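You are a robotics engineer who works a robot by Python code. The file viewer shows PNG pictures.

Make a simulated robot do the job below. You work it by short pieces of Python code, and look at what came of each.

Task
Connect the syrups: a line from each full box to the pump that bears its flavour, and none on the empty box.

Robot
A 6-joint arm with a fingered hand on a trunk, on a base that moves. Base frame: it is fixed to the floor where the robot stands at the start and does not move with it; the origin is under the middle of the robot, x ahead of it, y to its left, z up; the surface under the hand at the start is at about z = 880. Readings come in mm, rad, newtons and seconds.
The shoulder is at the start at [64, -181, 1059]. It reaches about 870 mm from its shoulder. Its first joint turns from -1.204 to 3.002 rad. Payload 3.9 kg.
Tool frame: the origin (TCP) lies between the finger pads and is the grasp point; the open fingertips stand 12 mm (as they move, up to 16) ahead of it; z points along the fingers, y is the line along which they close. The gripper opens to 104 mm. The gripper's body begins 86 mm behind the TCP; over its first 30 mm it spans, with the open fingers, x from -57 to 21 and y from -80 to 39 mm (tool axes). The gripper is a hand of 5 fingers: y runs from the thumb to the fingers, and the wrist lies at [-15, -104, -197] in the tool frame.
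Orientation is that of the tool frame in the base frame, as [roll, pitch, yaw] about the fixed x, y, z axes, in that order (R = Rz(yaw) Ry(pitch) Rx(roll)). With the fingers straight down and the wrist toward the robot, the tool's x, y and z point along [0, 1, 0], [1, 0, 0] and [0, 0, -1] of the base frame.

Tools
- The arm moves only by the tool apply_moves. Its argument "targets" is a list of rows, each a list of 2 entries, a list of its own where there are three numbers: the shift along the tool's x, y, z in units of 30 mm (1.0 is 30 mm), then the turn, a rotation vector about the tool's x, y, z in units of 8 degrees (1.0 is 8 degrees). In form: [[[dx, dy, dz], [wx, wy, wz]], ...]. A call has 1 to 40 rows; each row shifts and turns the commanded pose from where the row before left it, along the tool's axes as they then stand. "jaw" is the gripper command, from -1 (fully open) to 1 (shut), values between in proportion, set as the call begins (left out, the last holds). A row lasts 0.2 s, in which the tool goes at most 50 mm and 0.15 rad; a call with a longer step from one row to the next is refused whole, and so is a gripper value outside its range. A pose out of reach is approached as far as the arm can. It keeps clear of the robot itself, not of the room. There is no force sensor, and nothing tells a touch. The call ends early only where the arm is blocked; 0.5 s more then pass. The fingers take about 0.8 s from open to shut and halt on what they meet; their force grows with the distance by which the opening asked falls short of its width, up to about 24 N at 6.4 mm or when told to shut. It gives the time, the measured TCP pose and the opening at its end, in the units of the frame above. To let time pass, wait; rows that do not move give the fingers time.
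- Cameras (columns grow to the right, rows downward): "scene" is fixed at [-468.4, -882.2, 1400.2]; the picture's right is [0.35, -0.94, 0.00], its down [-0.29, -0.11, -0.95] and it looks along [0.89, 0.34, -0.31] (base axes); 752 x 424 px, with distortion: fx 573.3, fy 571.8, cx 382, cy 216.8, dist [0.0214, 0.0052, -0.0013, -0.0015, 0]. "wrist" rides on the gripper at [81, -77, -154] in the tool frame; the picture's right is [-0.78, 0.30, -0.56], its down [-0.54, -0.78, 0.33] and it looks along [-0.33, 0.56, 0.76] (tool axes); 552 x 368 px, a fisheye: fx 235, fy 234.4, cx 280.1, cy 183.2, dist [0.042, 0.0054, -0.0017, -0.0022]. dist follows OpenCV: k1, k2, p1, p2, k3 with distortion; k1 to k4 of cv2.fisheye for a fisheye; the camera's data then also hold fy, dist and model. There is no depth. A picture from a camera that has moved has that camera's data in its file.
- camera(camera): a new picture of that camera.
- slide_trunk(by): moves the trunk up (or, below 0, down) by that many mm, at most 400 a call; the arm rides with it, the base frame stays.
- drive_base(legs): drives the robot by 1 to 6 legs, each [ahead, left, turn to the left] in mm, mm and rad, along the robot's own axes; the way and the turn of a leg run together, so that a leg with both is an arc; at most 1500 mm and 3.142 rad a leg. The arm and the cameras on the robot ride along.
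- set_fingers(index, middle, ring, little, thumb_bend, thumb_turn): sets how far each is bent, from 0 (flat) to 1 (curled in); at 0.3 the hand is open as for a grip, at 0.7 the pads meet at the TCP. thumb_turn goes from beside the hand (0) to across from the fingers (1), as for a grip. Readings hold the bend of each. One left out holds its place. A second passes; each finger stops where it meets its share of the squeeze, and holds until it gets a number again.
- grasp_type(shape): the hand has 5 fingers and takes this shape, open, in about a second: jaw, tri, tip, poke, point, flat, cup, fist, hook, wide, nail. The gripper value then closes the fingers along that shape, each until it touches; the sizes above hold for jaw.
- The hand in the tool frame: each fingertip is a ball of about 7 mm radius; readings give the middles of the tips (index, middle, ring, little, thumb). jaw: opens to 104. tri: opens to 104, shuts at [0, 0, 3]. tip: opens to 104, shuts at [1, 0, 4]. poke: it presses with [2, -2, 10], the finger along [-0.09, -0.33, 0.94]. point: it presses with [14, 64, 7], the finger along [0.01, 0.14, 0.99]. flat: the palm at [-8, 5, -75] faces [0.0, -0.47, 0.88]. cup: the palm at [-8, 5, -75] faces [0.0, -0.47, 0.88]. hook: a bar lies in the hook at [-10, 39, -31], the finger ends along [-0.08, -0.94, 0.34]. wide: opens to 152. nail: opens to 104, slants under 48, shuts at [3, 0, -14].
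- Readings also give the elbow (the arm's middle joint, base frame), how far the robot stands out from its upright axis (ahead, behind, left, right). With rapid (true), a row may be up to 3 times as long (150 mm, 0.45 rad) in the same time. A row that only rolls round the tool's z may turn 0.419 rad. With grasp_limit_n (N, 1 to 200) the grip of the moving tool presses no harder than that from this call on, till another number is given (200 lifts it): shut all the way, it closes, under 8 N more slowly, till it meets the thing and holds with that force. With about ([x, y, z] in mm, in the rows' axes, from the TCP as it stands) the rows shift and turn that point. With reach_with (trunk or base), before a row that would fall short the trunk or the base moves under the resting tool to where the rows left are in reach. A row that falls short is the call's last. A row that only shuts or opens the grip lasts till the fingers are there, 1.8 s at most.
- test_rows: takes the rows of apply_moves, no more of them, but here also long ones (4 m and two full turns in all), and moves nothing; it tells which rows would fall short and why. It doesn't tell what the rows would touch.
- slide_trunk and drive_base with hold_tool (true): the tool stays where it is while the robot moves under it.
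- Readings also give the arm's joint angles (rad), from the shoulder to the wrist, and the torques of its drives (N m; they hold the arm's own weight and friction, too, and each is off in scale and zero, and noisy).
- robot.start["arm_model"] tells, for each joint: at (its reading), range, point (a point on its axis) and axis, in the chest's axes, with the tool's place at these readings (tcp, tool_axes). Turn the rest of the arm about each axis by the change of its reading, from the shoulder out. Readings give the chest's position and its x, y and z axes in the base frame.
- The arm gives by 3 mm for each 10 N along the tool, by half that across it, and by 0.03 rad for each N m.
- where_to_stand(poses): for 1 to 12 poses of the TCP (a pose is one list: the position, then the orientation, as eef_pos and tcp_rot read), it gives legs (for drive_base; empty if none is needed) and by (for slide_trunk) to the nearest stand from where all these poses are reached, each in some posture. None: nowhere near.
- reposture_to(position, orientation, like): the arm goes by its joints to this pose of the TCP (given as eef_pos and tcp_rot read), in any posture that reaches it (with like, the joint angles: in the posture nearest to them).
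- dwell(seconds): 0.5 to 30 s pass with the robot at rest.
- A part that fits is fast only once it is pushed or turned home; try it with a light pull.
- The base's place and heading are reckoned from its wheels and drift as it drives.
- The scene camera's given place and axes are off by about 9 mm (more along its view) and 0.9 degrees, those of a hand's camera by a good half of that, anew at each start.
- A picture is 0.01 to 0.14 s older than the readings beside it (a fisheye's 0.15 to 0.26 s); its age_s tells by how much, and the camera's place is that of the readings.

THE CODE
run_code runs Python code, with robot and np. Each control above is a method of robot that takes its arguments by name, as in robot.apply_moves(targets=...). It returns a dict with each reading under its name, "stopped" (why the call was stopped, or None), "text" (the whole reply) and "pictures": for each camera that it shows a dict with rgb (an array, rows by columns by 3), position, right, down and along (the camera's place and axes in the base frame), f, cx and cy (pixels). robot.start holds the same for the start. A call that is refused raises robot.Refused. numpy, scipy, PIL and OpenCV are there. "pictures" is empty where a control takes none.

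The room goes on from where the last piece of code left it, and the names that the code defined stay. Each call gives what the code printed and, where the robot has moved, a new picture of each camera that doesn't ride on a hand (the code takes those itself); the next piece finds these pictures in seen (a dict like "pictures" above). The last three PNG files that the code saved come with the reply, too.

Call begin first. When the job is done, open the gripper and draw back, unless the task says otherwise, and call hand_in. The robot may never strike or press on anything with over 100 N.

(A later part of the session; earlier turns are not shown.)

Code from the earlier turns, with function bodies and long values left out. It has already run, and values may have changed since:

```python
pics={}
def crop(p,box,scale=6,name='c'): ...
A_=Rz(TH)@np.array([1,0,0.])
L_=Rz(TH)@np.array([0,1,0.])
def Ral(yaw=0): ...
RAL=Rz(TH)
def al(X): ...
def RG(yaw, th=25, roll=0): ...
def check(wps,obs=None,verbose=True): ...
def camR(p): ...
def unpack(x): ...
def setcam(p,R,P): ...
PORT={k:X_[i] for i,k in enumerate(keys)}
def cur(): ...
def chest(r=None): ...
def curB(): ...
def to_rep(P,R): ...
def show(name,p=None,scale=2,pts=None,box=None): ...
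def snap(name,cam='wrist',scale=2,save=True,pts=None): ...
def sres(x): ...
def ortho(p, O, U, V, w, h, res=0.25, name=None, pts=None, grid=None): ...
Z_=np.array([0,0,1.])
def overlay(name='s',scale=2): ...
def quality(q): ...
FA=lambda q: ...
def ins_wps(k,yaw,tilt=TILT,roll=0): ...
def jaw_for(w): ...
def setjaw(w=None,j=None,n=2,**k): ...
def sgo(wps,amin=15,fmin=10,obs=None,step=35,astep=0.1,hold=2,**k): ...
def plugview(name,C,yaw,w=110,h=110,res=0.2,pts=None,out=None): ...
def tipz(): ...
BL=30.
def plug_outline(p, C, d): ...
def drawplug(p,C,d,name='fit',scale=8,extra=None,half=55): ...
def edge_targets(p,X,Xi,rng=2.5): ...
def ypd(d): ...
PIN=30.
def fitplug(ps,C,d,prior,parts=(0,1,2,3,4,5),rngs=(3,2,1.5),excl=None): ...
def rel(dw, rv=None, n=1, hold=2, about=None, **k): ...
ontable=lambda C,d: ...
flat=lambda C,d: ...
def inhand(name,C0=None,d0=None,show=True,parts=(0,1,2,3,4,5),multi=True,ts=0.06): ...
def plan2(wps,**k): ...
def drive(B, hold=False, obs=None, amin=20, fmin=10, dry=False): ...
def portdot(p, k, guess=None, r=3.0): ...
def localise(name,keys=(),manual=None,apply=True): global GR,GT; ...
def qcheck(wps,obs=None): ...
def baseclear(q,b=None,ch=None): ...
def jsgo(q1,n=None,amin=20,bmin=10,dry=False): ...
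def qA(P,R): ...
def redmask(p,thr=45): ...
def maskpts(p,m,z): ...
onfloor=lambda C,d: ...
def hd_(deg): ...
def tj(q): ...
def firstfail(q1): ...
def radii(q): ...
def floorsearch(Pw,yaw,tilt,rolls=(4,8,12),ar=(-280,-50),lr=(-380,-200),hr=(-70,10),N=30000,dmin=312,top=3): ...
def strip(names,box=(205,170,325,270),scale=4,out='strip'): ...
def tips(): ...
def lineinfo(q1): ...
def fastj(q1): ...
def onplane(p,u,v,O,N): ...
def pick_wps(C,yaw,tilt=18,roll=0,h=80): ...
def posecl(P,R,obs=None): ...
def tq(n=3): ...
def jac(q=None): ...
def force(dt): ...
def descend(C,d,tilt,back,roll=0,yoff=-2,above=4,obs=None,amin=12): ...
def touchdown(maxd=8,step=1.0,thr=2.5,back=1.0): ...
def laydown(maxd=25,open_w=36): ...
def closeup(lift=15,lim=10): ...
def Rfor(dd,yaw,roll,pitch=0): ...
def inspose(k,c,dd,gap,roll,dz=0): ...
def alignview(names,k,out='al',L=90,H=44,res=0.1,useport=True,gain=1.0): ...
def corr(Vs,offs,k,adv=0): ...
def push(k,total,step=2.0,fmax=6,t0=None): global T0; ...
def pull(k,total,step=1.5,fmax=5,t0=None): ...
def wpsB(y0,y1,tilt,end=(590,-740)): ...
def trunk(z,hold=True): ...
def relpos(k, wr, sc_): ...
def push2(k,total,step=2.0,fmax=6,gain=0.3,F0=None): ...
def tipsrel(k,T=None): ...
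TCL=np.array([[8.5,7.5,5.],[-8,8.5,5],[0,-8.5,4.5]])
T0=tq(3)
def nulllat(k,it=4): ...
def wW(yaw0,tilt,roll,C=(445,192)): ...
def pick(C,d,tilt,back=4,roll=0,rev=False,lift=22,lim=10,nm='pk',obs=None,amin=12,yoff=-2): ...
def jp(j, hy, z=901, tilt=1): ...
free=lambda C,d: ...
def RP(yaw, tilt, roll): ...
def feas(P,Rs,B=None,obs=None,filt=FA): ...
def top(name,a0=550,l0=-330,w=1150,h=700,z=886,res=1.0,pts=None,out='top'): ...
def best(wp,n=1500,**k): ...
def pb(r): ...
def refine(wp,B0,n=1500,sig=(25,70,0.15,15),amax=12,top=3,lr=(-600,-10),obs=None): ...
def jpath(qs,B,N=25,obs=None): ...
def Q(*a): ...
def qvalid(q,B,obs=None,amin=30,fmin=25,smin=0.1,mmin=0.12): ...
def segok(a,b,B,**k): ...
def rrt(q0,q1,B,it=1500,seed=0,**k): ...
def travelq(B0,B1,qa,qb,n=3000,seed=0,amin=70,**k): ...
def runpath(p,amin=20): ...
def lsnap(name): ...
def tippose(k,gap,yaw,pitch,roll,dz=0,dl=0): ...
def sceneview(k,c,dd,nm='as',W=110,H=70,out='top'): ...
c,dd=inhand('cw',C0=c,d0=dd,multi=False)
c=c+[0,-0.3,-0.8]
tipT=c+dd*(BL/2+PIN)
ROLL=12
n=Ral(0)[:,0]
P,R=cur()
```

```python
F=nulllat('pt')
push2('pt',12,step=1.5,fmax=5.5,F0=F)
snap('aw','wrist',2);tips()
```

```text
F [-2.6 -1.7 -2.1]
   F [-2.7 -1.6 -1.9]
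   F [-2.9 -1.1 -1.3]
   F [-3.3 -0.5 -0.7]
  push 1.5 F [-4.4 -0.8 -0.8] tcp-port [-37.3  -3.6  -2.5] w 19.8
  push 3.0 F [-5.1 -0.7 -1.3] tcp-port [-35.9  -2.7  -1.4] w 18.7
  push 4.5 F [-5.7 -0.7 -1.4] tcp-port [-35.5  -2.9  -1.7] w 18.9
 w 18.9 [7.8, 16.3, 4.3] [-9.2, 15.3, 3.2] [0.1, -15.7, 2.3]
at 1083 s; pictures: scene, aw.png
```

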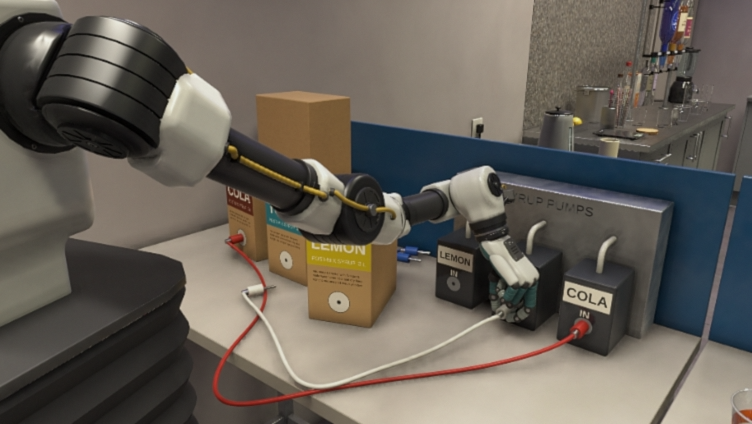

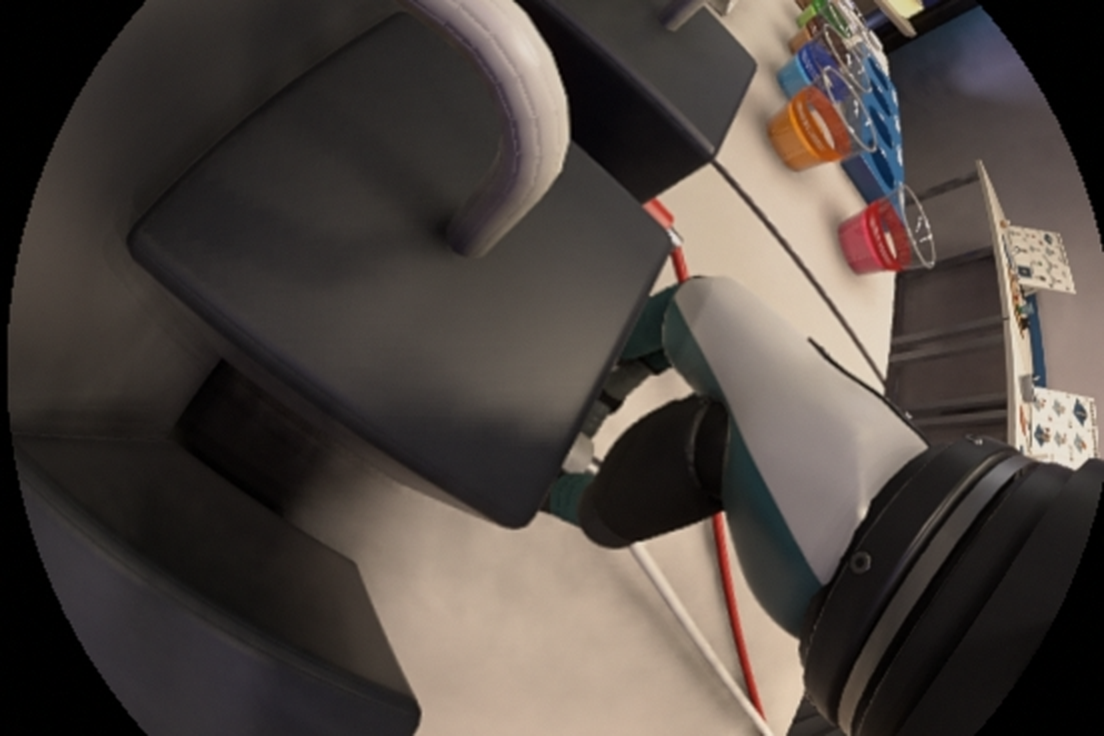

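```python
setjaw(j=1,n=2,grasp_limit_n=16)
F=nulllat('pt')
push2('pt',9,step=1.5,fmax=8.5,F0=F)
snap('aw','wrist',save=False);crop(pics['aw'],(250,180,340,270),9,'c1');tips()
```

```text
jaw w 17.1 [8.0, 15.6, 3.8] [-10.0, 15.0, 4.4] [0.1, -15.7, 2.3]
   F [-6.4 -0.8 -0.6]
  push 1.5 F [-7.3 -1.2 -1.1] tcp-port [-34.8  -3.9  -3.2] w 17.1
  push 3.0 F [-6.6 -1.  -1.3] tcp-port [-31.9  -4.1  -2.8] w 17.0
  push 4.5 F [-7.6 -0.9  0.2] tcp-port [-31.5  -4.2  -3.1] w 16.9
  push 6.0 F [-8.6 -1.  -1.1] tcp-port [-31.   -3.4  -0.8] w 16.8
 w 16.8 [6.6, 14.8, 3.5] [-10.0, 15.0, 4.4] [-1.0, -15.0, 2.6]
at 1089 s; pictures: scene, c1.png
```

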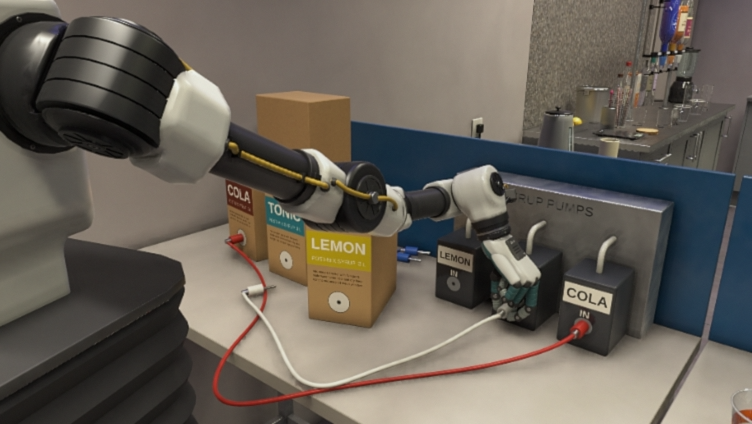

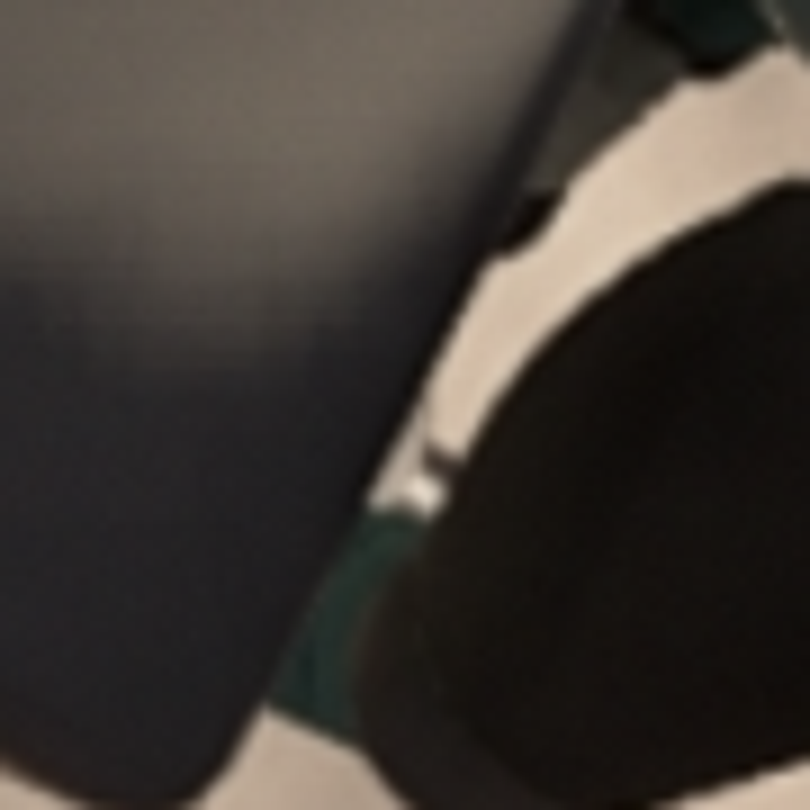

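```python
rel(-n*4.5,hold=1);F=RAL.T@force(tq(3)-T0);print(F)
setjaw(28,n=2,grasp_limit_n=10);setjaw(46,n=2)
P0,R0=cur();print(al(P0-PORT['pt']))
rel(-n*30,n=5)
robot.dwell(seconds=0.5)
snap('aw','wrist',2);Vs=alignview(['aw'],'pt',useport=False);print(tipsrel('pt',TCL))
```

```text
[-3.5 -1.9  0.6]
 jaw w 29.1 [8.4, 21.2, 3.8] [-9.6, 21.1, 4.6] [0.0, -21.9, 2.2]
 jaw w 48.5 [9.2, 30.2, 4.0] [-8.5, 31.9, 3.9] [1.0, -32.6, 2.9]
[-28.9  -3.3  -3.3]
aw V(down) [-0.   -0.96  0.28] hole [0. 0. 0.] 1
[[-51.2 -10.1  -9.4]
 [-67.6 -12.   -9.5]
 [-60.5   4.9  -5.5]]
at 1095 s; pictures: scene, aw.png, al.png
```

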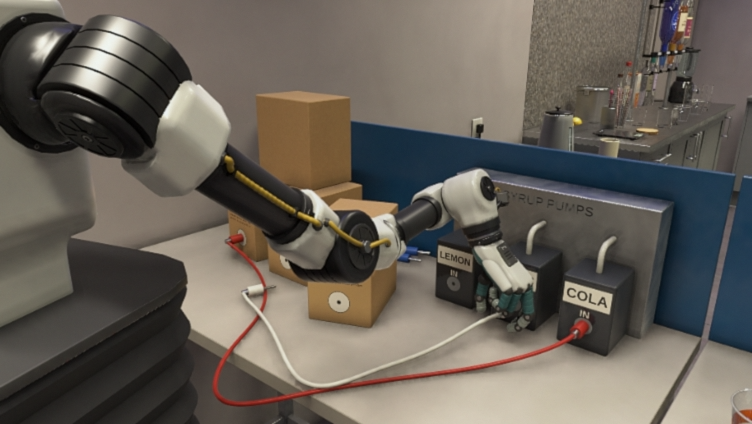

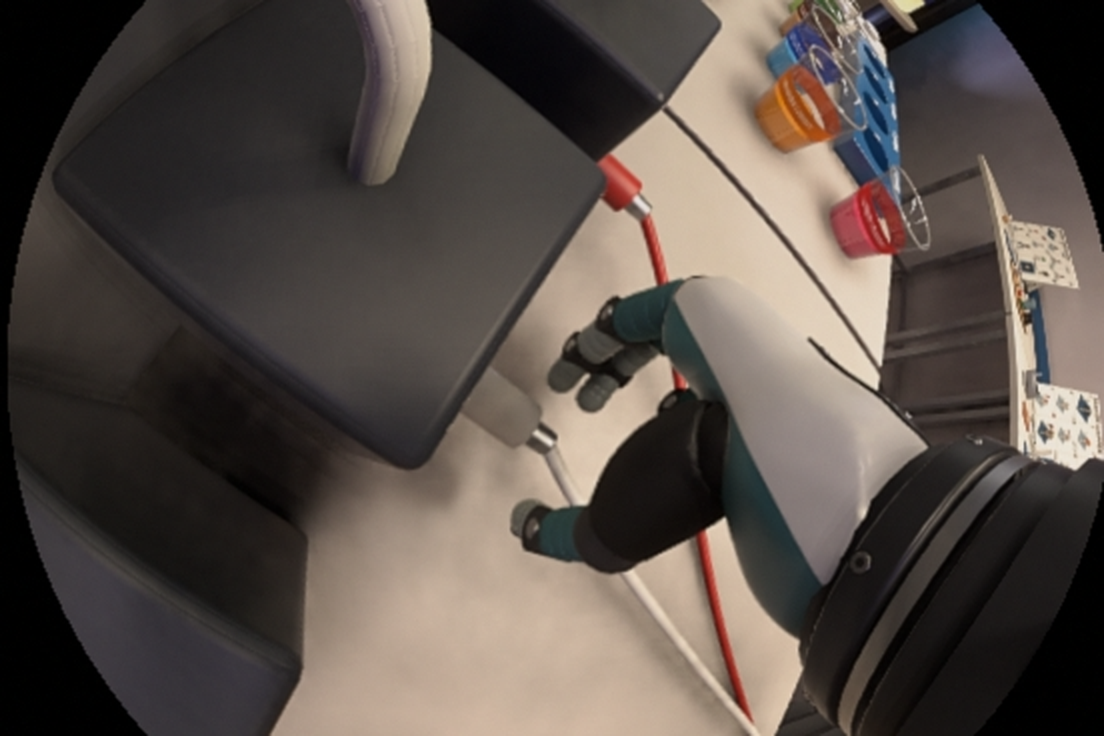

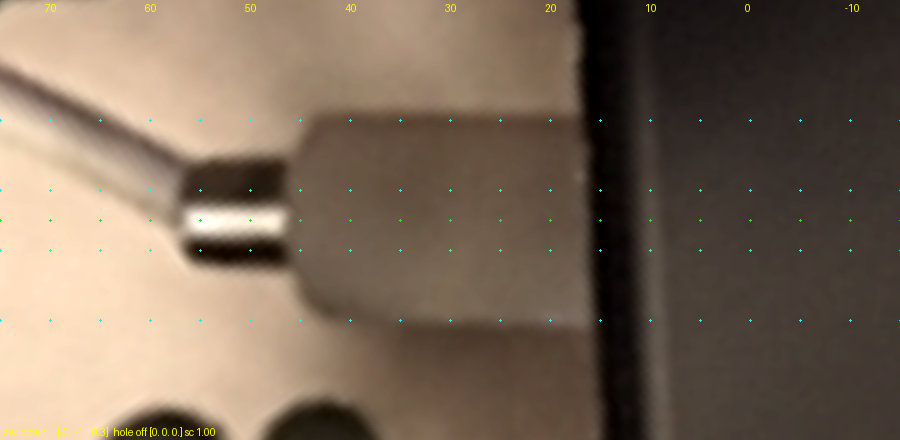

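```python
rel(-2*A_+1.8*L_+4*Z_,hold=2);print(tipsrel('pt',TCL))
T0=tq(3)
setjaw(18,n=2,grasp_limit_n=10);setjaw(j=1,n=3,grasp_limit_n=10)
print(tipsrel('pt'))
snap('aw','wrist',save=False);crop(pics['aw'],(220,160,340,270),8,'c1')
F=nulllat('pt')
```

```text
[[-52.9  -8.   -4.8]
 [-69.3  -9.9  -4.9]
 [-62.2   7.   -0.9]]
 jaw w 16.3 [7.5, 16.0, 3.2] [-9.5, 16.2, 4.8] [0.4, -16.4, 2.8]
 jaw w 0.0 [8.8, 12.2, 6.0] [-9.4, 3.4, 3.1] [-0.4, -10.6, 4.5]
[[-52.6 -12.5  -6.4]
 [-71.2  -5.5  -1.6]
 [-62.9   9.   -0.1]]
   F [-1.1 -0.1  0.7]
at 1102 s; pictures: scene, c1.png
```

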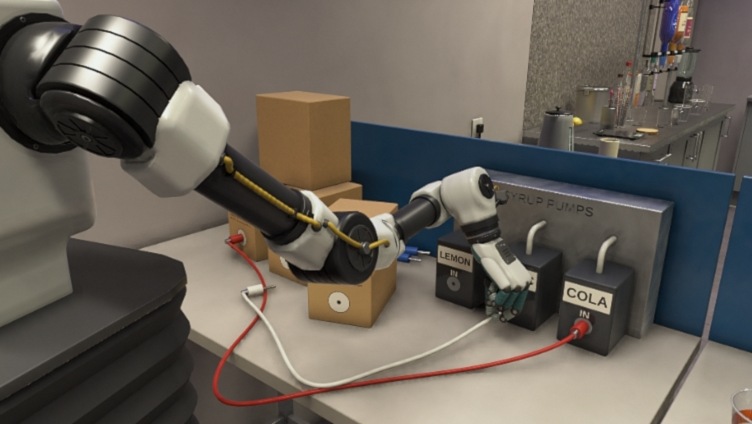

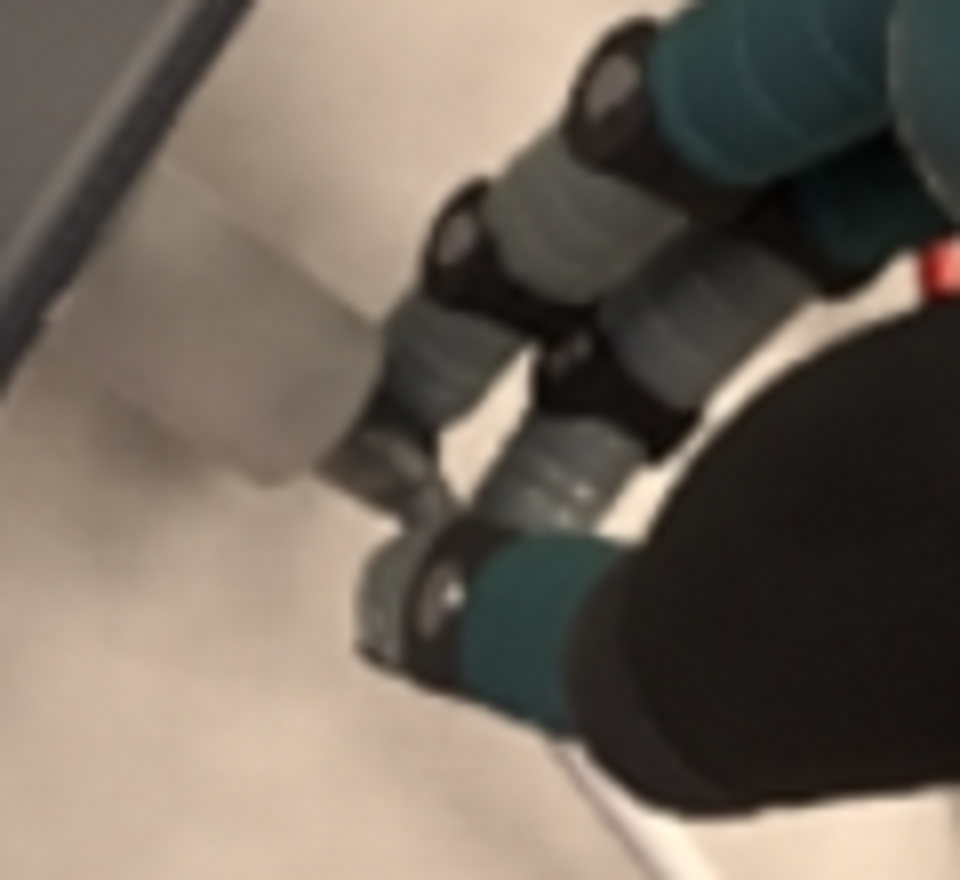

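```python
push2('pt',22,step=2,fmax=14,gain=0.35,F0=F);print(tipsrel('pt'))
```

```text
push 2.0 F [-2.8 -0.7 -0.4] tcp-port [-61.6  -2.4   2. ] w 0.0
  push 4.0 F [-4.5 -1.  -0.2] tcp-port [-61.1  -2.4   1.9] w 0.0
  push 6.0 F [-6.5 -0.7 -0.3] tcp-port [-59.1  -4.3   1.4] w 0.0
  push 8.0 F [-7.6 -1.3 -1. ] tcp-port [-59.3  -3.2   2.2] w 0.0
  push 10.0 F [-9.2 -1.3 -0.1] tcp-port [-59.   -3.9   1.4] w 0.0
  push 12.0 F [-10.8  -1.3  -0.1] tcp-port [-57.2  -3.2   0.3] w 0.0
  push 14.0 F [-12.8  -1.1  -0.6] tcp-port [-56.6  -4.5   0.6] w 0.0
  push 16.0 F [-14.1  -0.6  -1.2] tcp-port [-55.4  -4.4   0.7] w 0.0
[[-47.  -13.7  -7. ]
 [-63.4  -6.3  -3.4]
 [-57.3   7.2  -0.5]]
at 1111 s; pictures: scene
```

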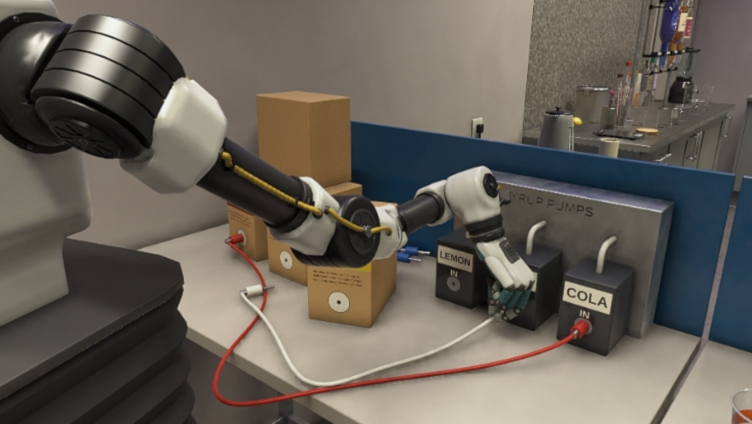

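```python
F=nulllat('pt')
push2('pt',14,step=2,fmax=20,gain=0.35,F0=F);print(tipsrel('pt'))
snap('aw','wrist',save=False);crop(pics['aw'],(220,160,340,270),8,'c1')
```

```text
F [-14.1  -0.7  -1.3]
   F [-12.7  -0.9  -1.3]
   F [-12.8  -0.1  -0.8]
  push 2.0 F [-13.6  -0.3  -1.5] tcp-port [-54.   -5.9  -0.4] w 0.0
  push 4.0 F [-15.8  -0.2  -0.8] tcp-port [-51.5  -5.3  -1.4] w 0.0
  push 6.0 F [-18.2  -0.3  -2. ] tcp-port [-52.2  -5.3  -1.1] w 0.0
  push 8.0 F [-20.   -0.4  -1.4] tcp-port [-51.6  -5.3  -1.4] w 0.0
  push 10.0 F [-22.5  -0.7  -1.7] tcp-port [-50.6  -6.2  -2.8] w 0.0
[[-43.  -13.9  -9. ]
 [-59.4  -5.3  -5.8]
 [-51.7   6.5  -4.3]]
at 1121 s; pictures: scene, c1.png
```

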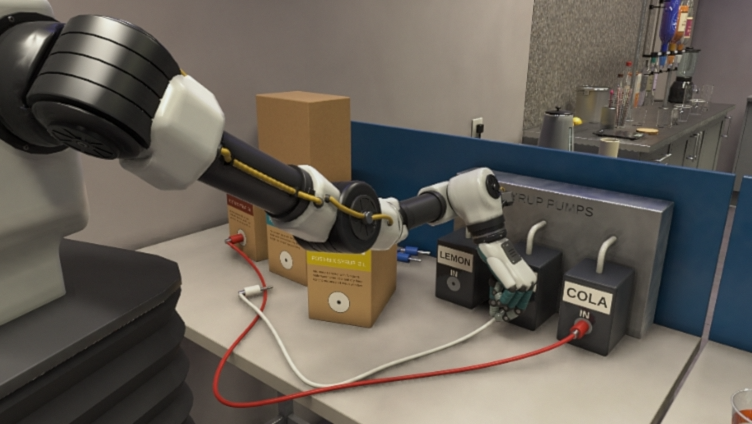

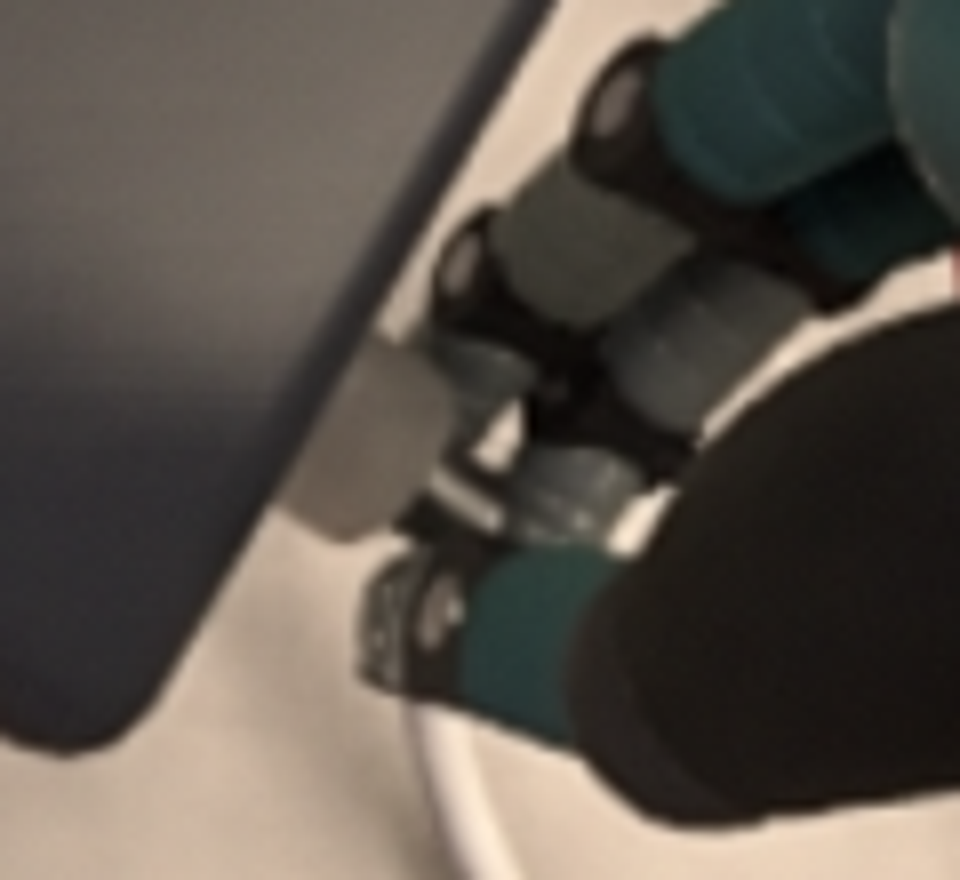

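```python
rel(-n*14,n=4,hold=1);F=RAL.T@force(tq(3)-T0);print(F)
setjaw(24,n=2,grasp_limit_n=10);setjaw(40,n=2)
P0,R0=cur();print(al(P0-PORT['pt']))
Rp=RG(-19,20,10);mid=np.array([4.2,0.3,4.6])
Pp=PORT['pt']+np.array([-54,-1,-3.5])@RAL.T-Rp@mid
ok=sgo([(Pp,Rp)],step=6,astep=0.05,amin=10,fmin=3)
robot.dwell(seconds=0.5)
snap('aw','wrist',2);Vs=alignview(['aw'],'pt',useport=False);print(tipsrel('pt',np.array([[8.5,12.5,4.5],[-9,5,4],[0,-12,4]])))
```

```text
[-5.9 -2.4  0.5]
 jaw w 24.7 [8.7, 19.4, 3.5] [-8.0, 17.8, 4.3] [-0.9, -19.4, 3.0]
 jaw w 41.2 [9.5, 27.7, 4.1] [-7.5, 27.2, 4.1] [-0.2, -29.4, 2.9]
[-49.   -4.   -1.1]
 chk ok True s 0.22 m 0.36 arm {'table': 57, 'lemon': 37, 'pumps': 24, 'tubes': -4, 'plate': 33} fing {'table': 23, 'pumps': 24} [ 0.58  0.22  1.05 -0.39 -1.64  2.22]
NOT MOVED
aw V(down) [ 0.   -0.96  0.27] hole [0. 0. 0.] 1
[[-40.  -14.8  -8.1]
 [-57.8  -8.5  -5.9]
 [-49.7   8.6  -2.5]]
at 1126 s; pictures: scene, aw.png, al.png
```

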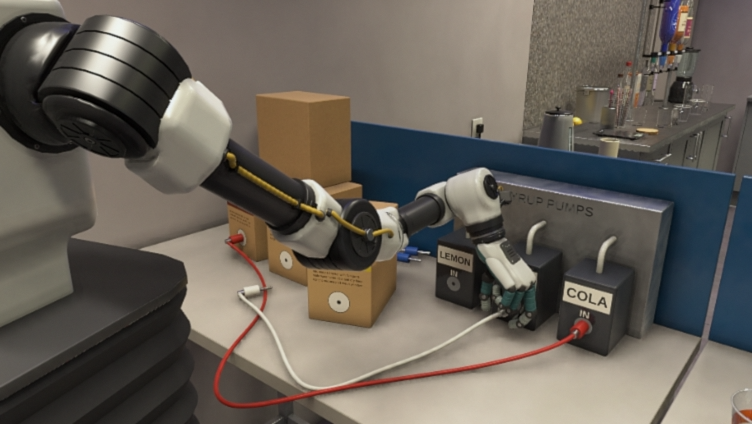

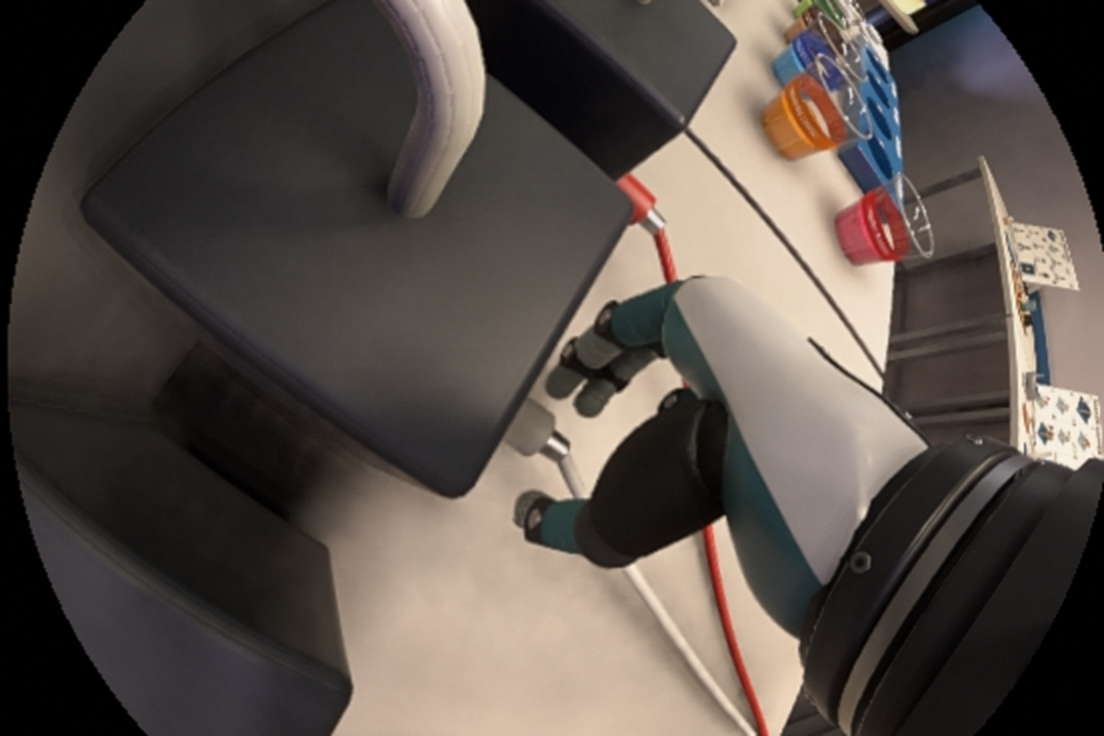

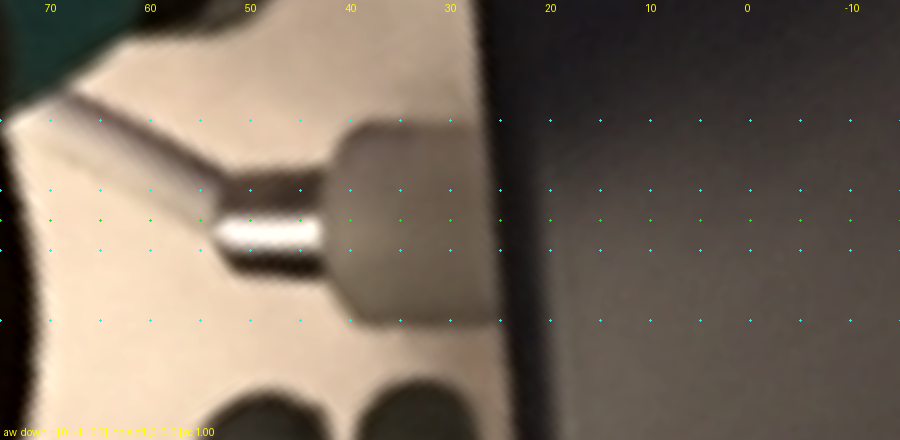

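```python
rel(-n*16+2*L_,n=3)
Pp=PORT['pt']+np.array([-50,-1,-2.5])@RAL.T-Rp@mid
ok=sgo([(Pp-n*8,Rp),(Pp,Rp)],step=6,astep=0.05,amin=8,fmin=3)
check([(Pp+n*16,Rp)])
robot.dwell(seconds=0.5)
snap('aw','wrist',2);Vs=alignview(['aw'],'pt',useport=False);print(tipsrel('pt',np.array([[8.5,12.5,4.5],[-9,5,4],[0,-12,4]])))
```

```text
chk ok True s 0.27 m 0.33 arm {'table': 58, 'lemon': 37, 'pumps': 41, 'tubes': 7, 'plate': 49} fing {'table': 24, 'pumps': 37} [ 0.6   0.22  1.03 -0.39 -1.64  2.22]
NOT MOVED
 chk ok True s 0.27 m 0.33 arm {'table': 58, 'lemon': 38, 'pumps': 32, 'tubes': 7, 'plate': 49} fing {'table': 24, 'pumps': 21} [ 0.67  0.21  0.92 -0.4  -1.59  2.23]
aw V(down) [-0.   -0.96  0.28] hole [0. 0. 0.] 1
[[-55.7 -14.   -8.3]
 [-73.6  -7.7  -6.1]
 [-65.5   9.4  -2.7]]
at 1128 s; pictures: scene, aw.png, al.png
```

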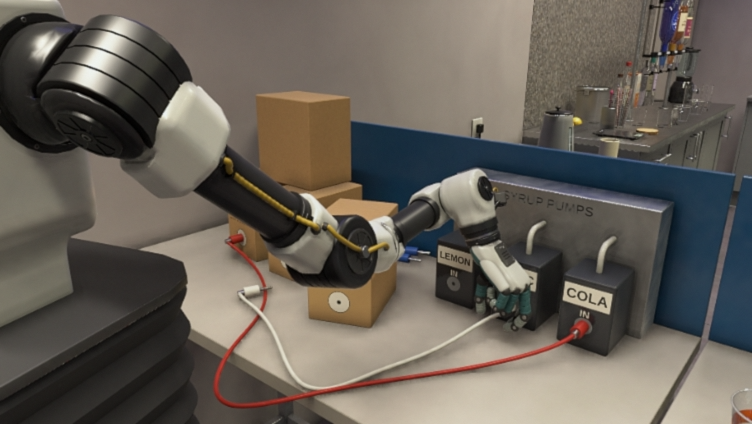

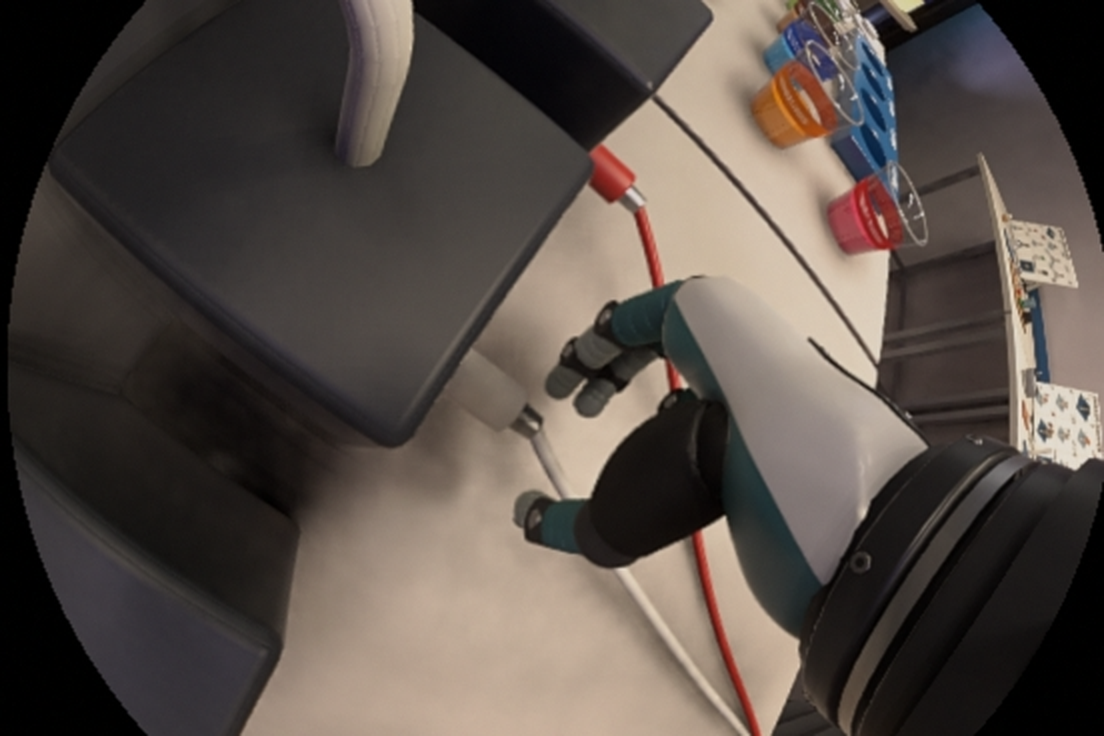

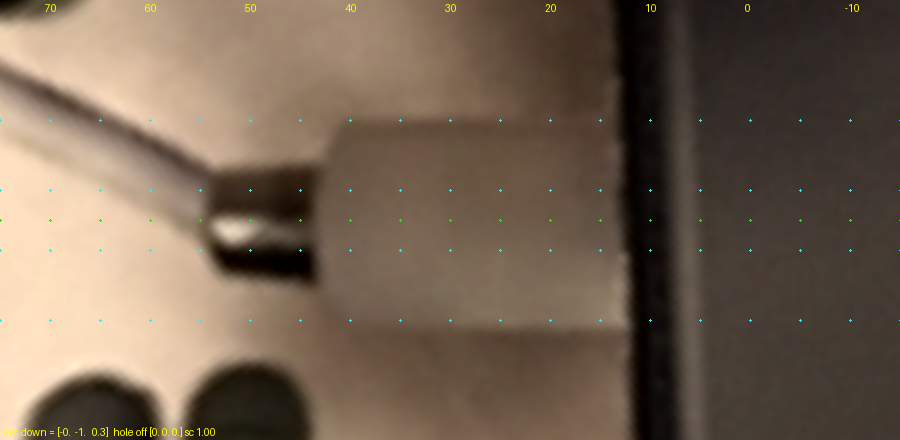

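```python
Pp=PORT['pt']+np.array([-52,-1,-2.5])@RAL.T-Rp@mid
ok=sgo([(Pp-n*8,Rp),(Pp,Rp)],step=6,astep=0.05,amin=4,fmin=3)
check([(Pp+n*18,Rp)])
robot.dwell(seconds=0.5)
TPS=np.array([[8.5,12.5,4.5],[-9,5,4],[0,-12,4]])
snap('aw','wrist',2);Vs=alignview(['aw'],'pt',useport=False);print(tipsrel('pt',TPS))
```

```text
chk ok True s 0.27 m 0.33 arm {'table': 58, 'lemon': 37, 'pumps': 41, 'tubes': 7, 'plate': 49} fing {'table': 24, 'pumps': 39} [ 0.59  0.22  1.04 -0.39 -1.64  2.22]
 at [ 666.3 -563.1  927. ] err [-0.1  0.7 -0.6] rot err deg [ 0.1 -0.   0.2] w 41.2
 chk ok True s 0.29 m 0.37 arm {'table': 59, 'lemon': 37, 'pumps': 32, 'tubes': 33} fing {'table': 23, 'pumps': 21} [ 0.67  0.21  0.92 -0.4  -1.59  2.23]
aw V(down) [-0.   -0.98  0.22] hole [0. 0. 0.] 1
[[-52.3 -13.2  -3.8]
 [-65.3   0.   -7.9]
 [-52.1  12.6  -1.8]]
at 1131 s; pictures: scene, aw.png, al.png
```

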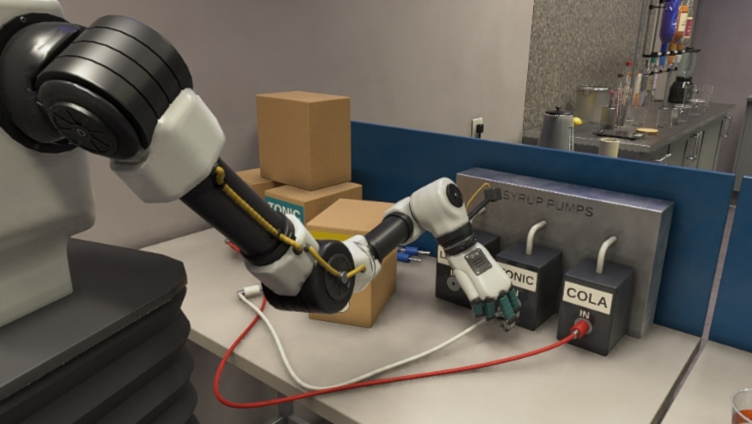

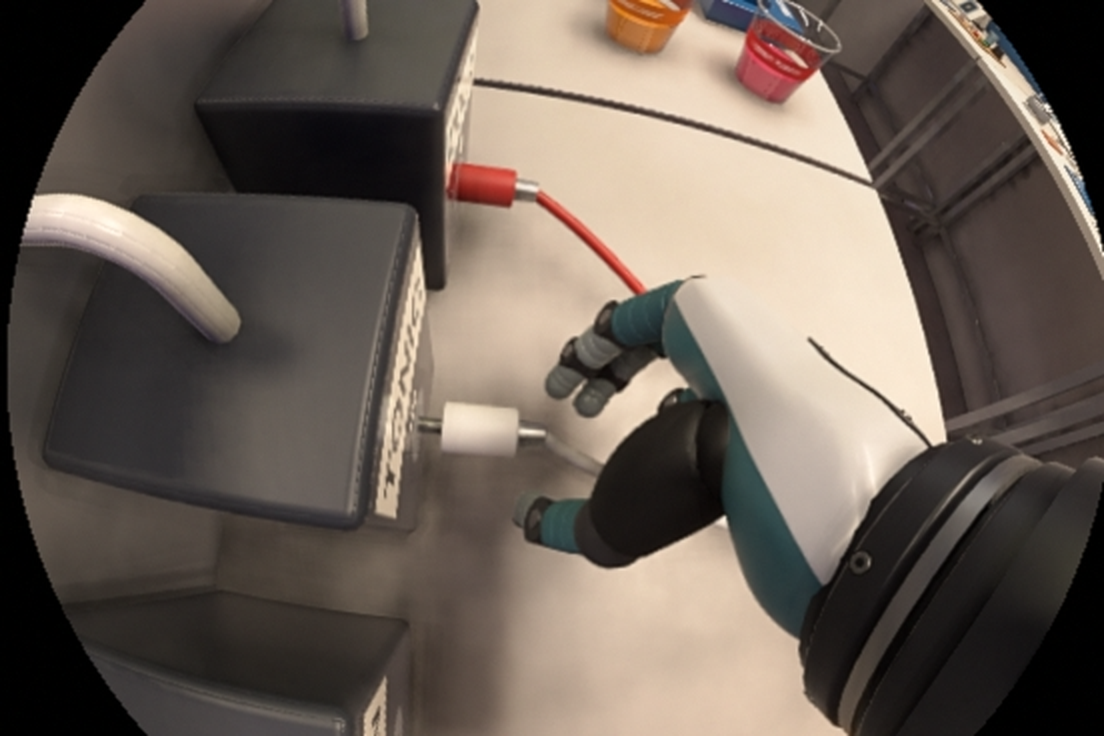

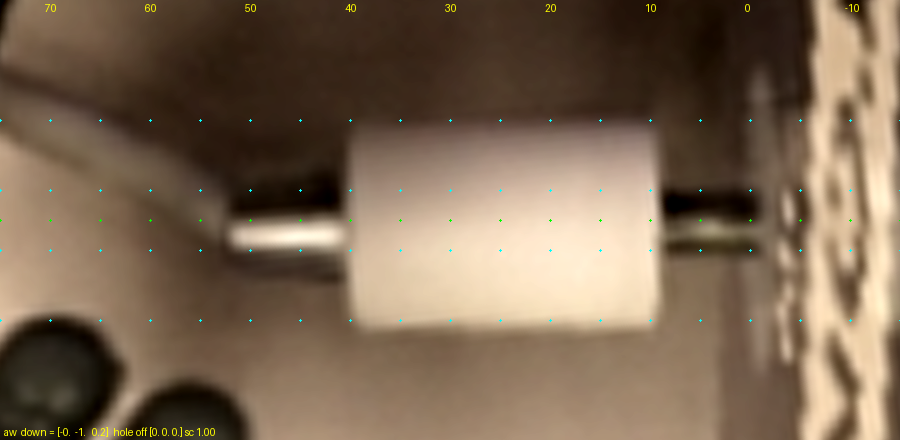

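```python
rel(n*3.5+1.5*Z_,hold=2);T0=tq(3)
setjaw(18,n=2,grasp_limit_n=10);setjaw(j=1,n=3,grasp_limit_n=10)
print(tipsrel('pt'))
F=nulllat('pt')
push2('pt',20,step=2,fmax=15,gain=0.3,F0=F);print(tipsrel('pt'))
snap('aw','wrist',save=False);Vs=alignview(['aw'],'pt',useport=False)
```

```text
jaw w 16.7 [8.3, 13.7, 3.3] [-8.8, 12.5, 2.6] [1.6, -10.8, 1.7]
 jaw w 0.2 [9.6, 11.9, 3.7] [-9.0, 8.4, 5.0] [-0.4, -7.1, 4.0]
[[-49.2 -12.5  -0.7]
 [-63.8  -2.5  -7.6]
 [-51.7   8.8  -1. ]]
   F [-0.  -0.7  1.4]
   F [0.1 0.3 0.7]
  push 2.0 F [-2.  -0.2 -1.1] tcp-port [-55.9   1.4  -0.1] w 0.3
  push 4.0 F [-4.3  0.2 -0.3] tcp-port [-54.8   0.5   0.6] w 0.5
  push 6.0 F [-6.  -0.5 -1.8] tcp-port [-53.7   0.6   0.8] w 0.7
  push 8.0 F [-7.7 -0.1 -1. ] tcp-port [-53.4   0.5   0.4] w 0.4
  push 10.0 F [-9.3 -0.1 -1.8] tcp-port [-51.9  -1.6   1.6] w 0.4
  push 12.0 F [-10.7  -0.1  -0.8] tcp-port [-51.6   0.2   0.2] w 0.4
  push 14.0 F [-10.2  -0.2  -0.6] tcp-port [-48.8  -0.4  -0.9] w 0.5
  push 16.0 F [-9.3 -0.3 -0.9] tcp-port [-45.9  -0.2   1.1] w 0.5
  push 18.0 F [-9.6  0.1 -0.8] tcp-port [-43.2  -0.4   2.7] w 0.5
  push 20.0 F [-9.8  0.6 -0.7] tcp-port [-42.7   1.5   0. ] w 0.5
[[-36.8 -12.5  -2.6]
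 [-52.1  -2.7  -7.9]
 [-39.    9.4  -1.3]]
aw V(down) [ 0.   -0.98  0.21] hole [0. 0. 0.] 1
at 1152 s; pictures: scene, al.png
```

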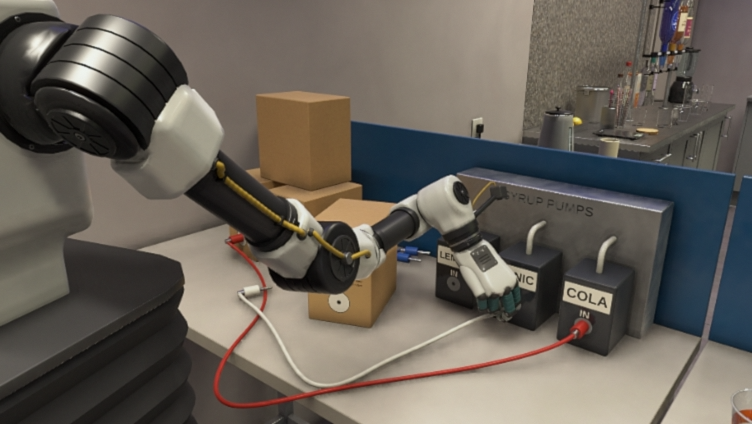

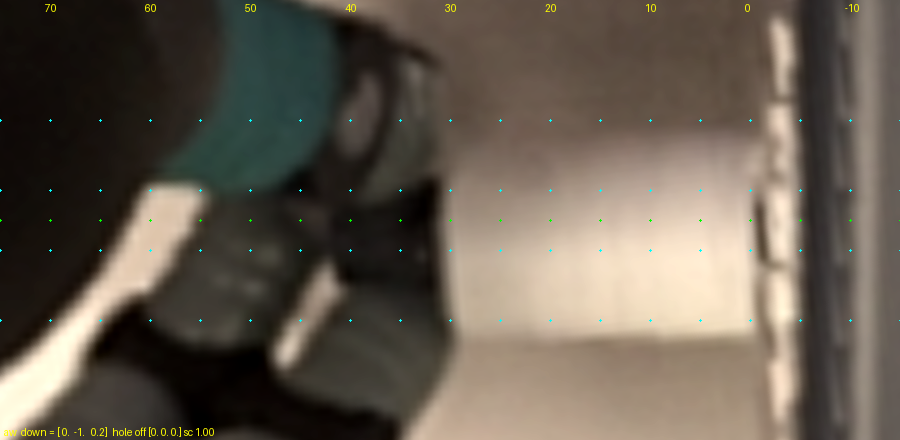

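```python
push2('pt',12,step=1.5,fmax=17,gain=0.3);print(tipsrel('pt'))
snap('aw','wrist',save=False);Vs=alignview(['aw'],'pt',useport=False,out='al2')
rel(-n*10,n=3,hold=1);print(RAL.T@force(tq(3)-T0))
setjaw(24,n=2);setjaw(50,n=2)
rel(-n*22+8*Z_,n=3)
robot.dwell(seconds=0.5)
snap('aw','wrist',2);Vs=alignview(['aw'],'pt',useport=False)
```

```text
push 1.5 F [-10.2  -0.6  -1.1] tcp-port [-40.8   0.3   1.4] w 0.5
  push 3.0 F [-12.1  -0.3  -1.3] tcp-port [-40.4   0.3   1.5] w 0.7
  push 4.5 F [-13.5   0.7  -0.9] tcp-port [-41.3   0.9  -0.5] w 0.7
  push 6.0 F [-15.    0.4  -1.1] tcp-port [-39.1   0.5   0. ] w 0.8
  push 7.5 F [-16.4   0.4  -1.2] tcp-port [-39.    0.2  -1.3] w 0.8
  push 9.0 F [-18.3   0.6  -0.4] tcp-port [-38.4   1.8  -0.1] w 0.8
[[-34.2 -13.1  -3.3]
 [-47.9  -2.4  -8. ]
 [-35.5   9.9  -1.6]]
aw V(down) [-0.   -0.98  0.21] hole [0. 0. 0.] 1
[-6.  -2.2 -0.6]
 jaw w 25.8 [9.1, 19.6, 4.0] [-9.4, 18.9, 4.2] [0.2, -20.6, 3.0]
 jaw w 52.9 [8.8, 33.3, 3.7] [-8.8, 33.8, 4.6] [-0.2, -35.8, 3.1]
aw V(down) [ 0.   -0.98  0.21] hole [0. 0. 0.] 1
at 1165 s; pictures: scene, al2.png, aw.png, al.png
```

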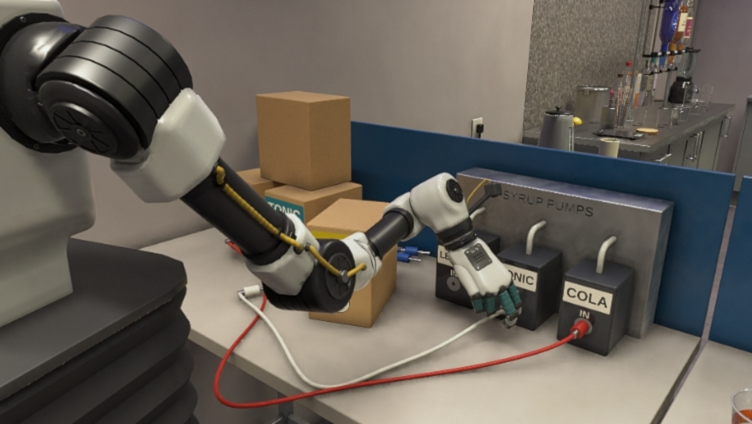

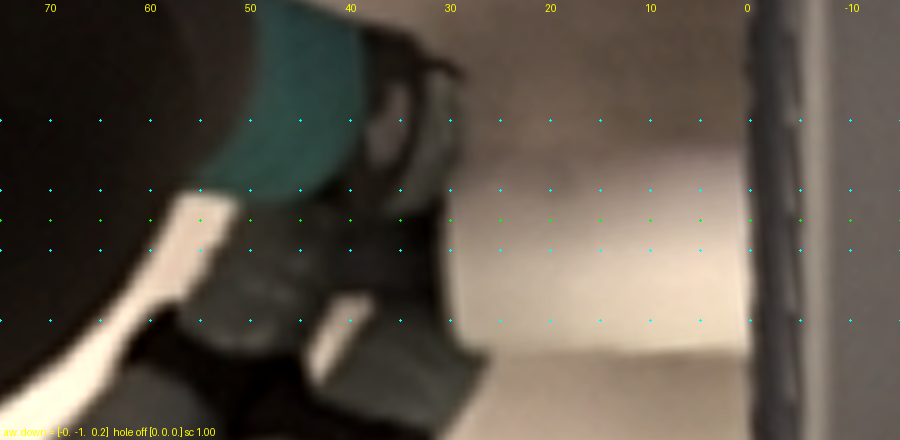

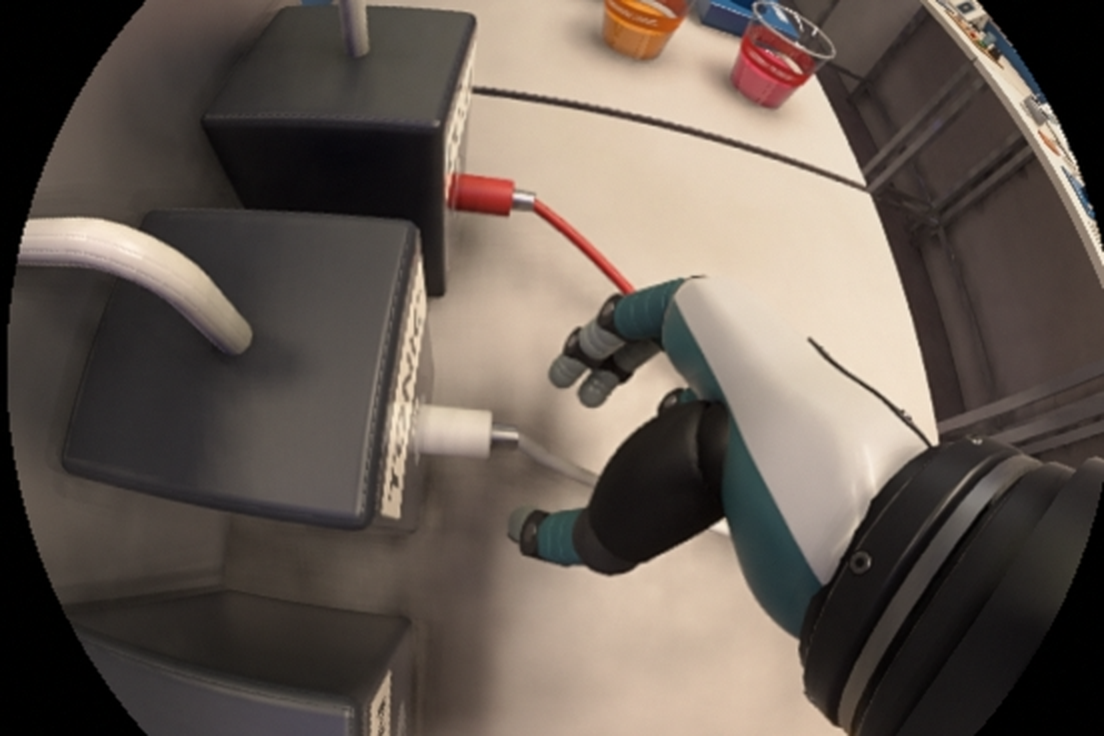

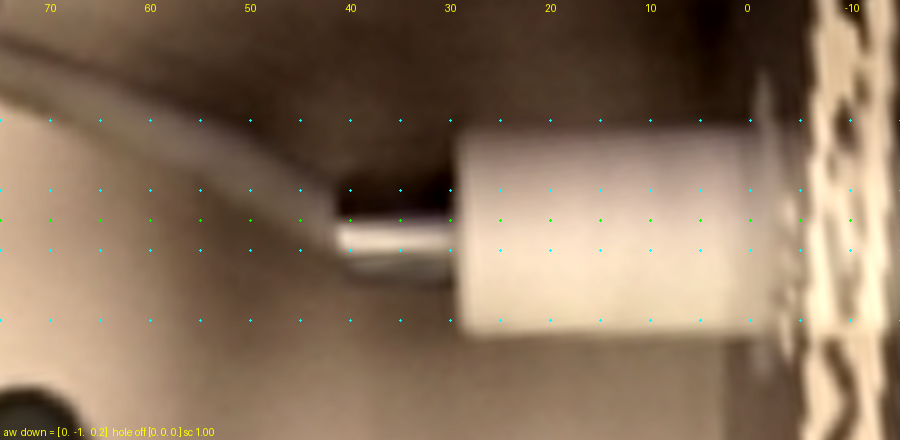

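```python
P,R=cur()
ok=sgo([(P-n*25+[0,0,50],R),(P-n*50+[0,0,130],RG(0,20,15))],step=20,astep=0.07)
s=snap('s6','scene',2)
top('s6',a0=480,l0=-120,w=300,h=240,res=0.3,z=893);
```

```text
chk ok True s 0.34 m 0.00 arm {'lemon': 39, 'pumps': 50, 'tubes': 52} fing {'table': 29, 'pumps': 37} [ 0.47  0.39  1.73 -0.11 -2.01  1.85]
NOT MOVED
at 1165 s; pictures: s6.png, top.png
```

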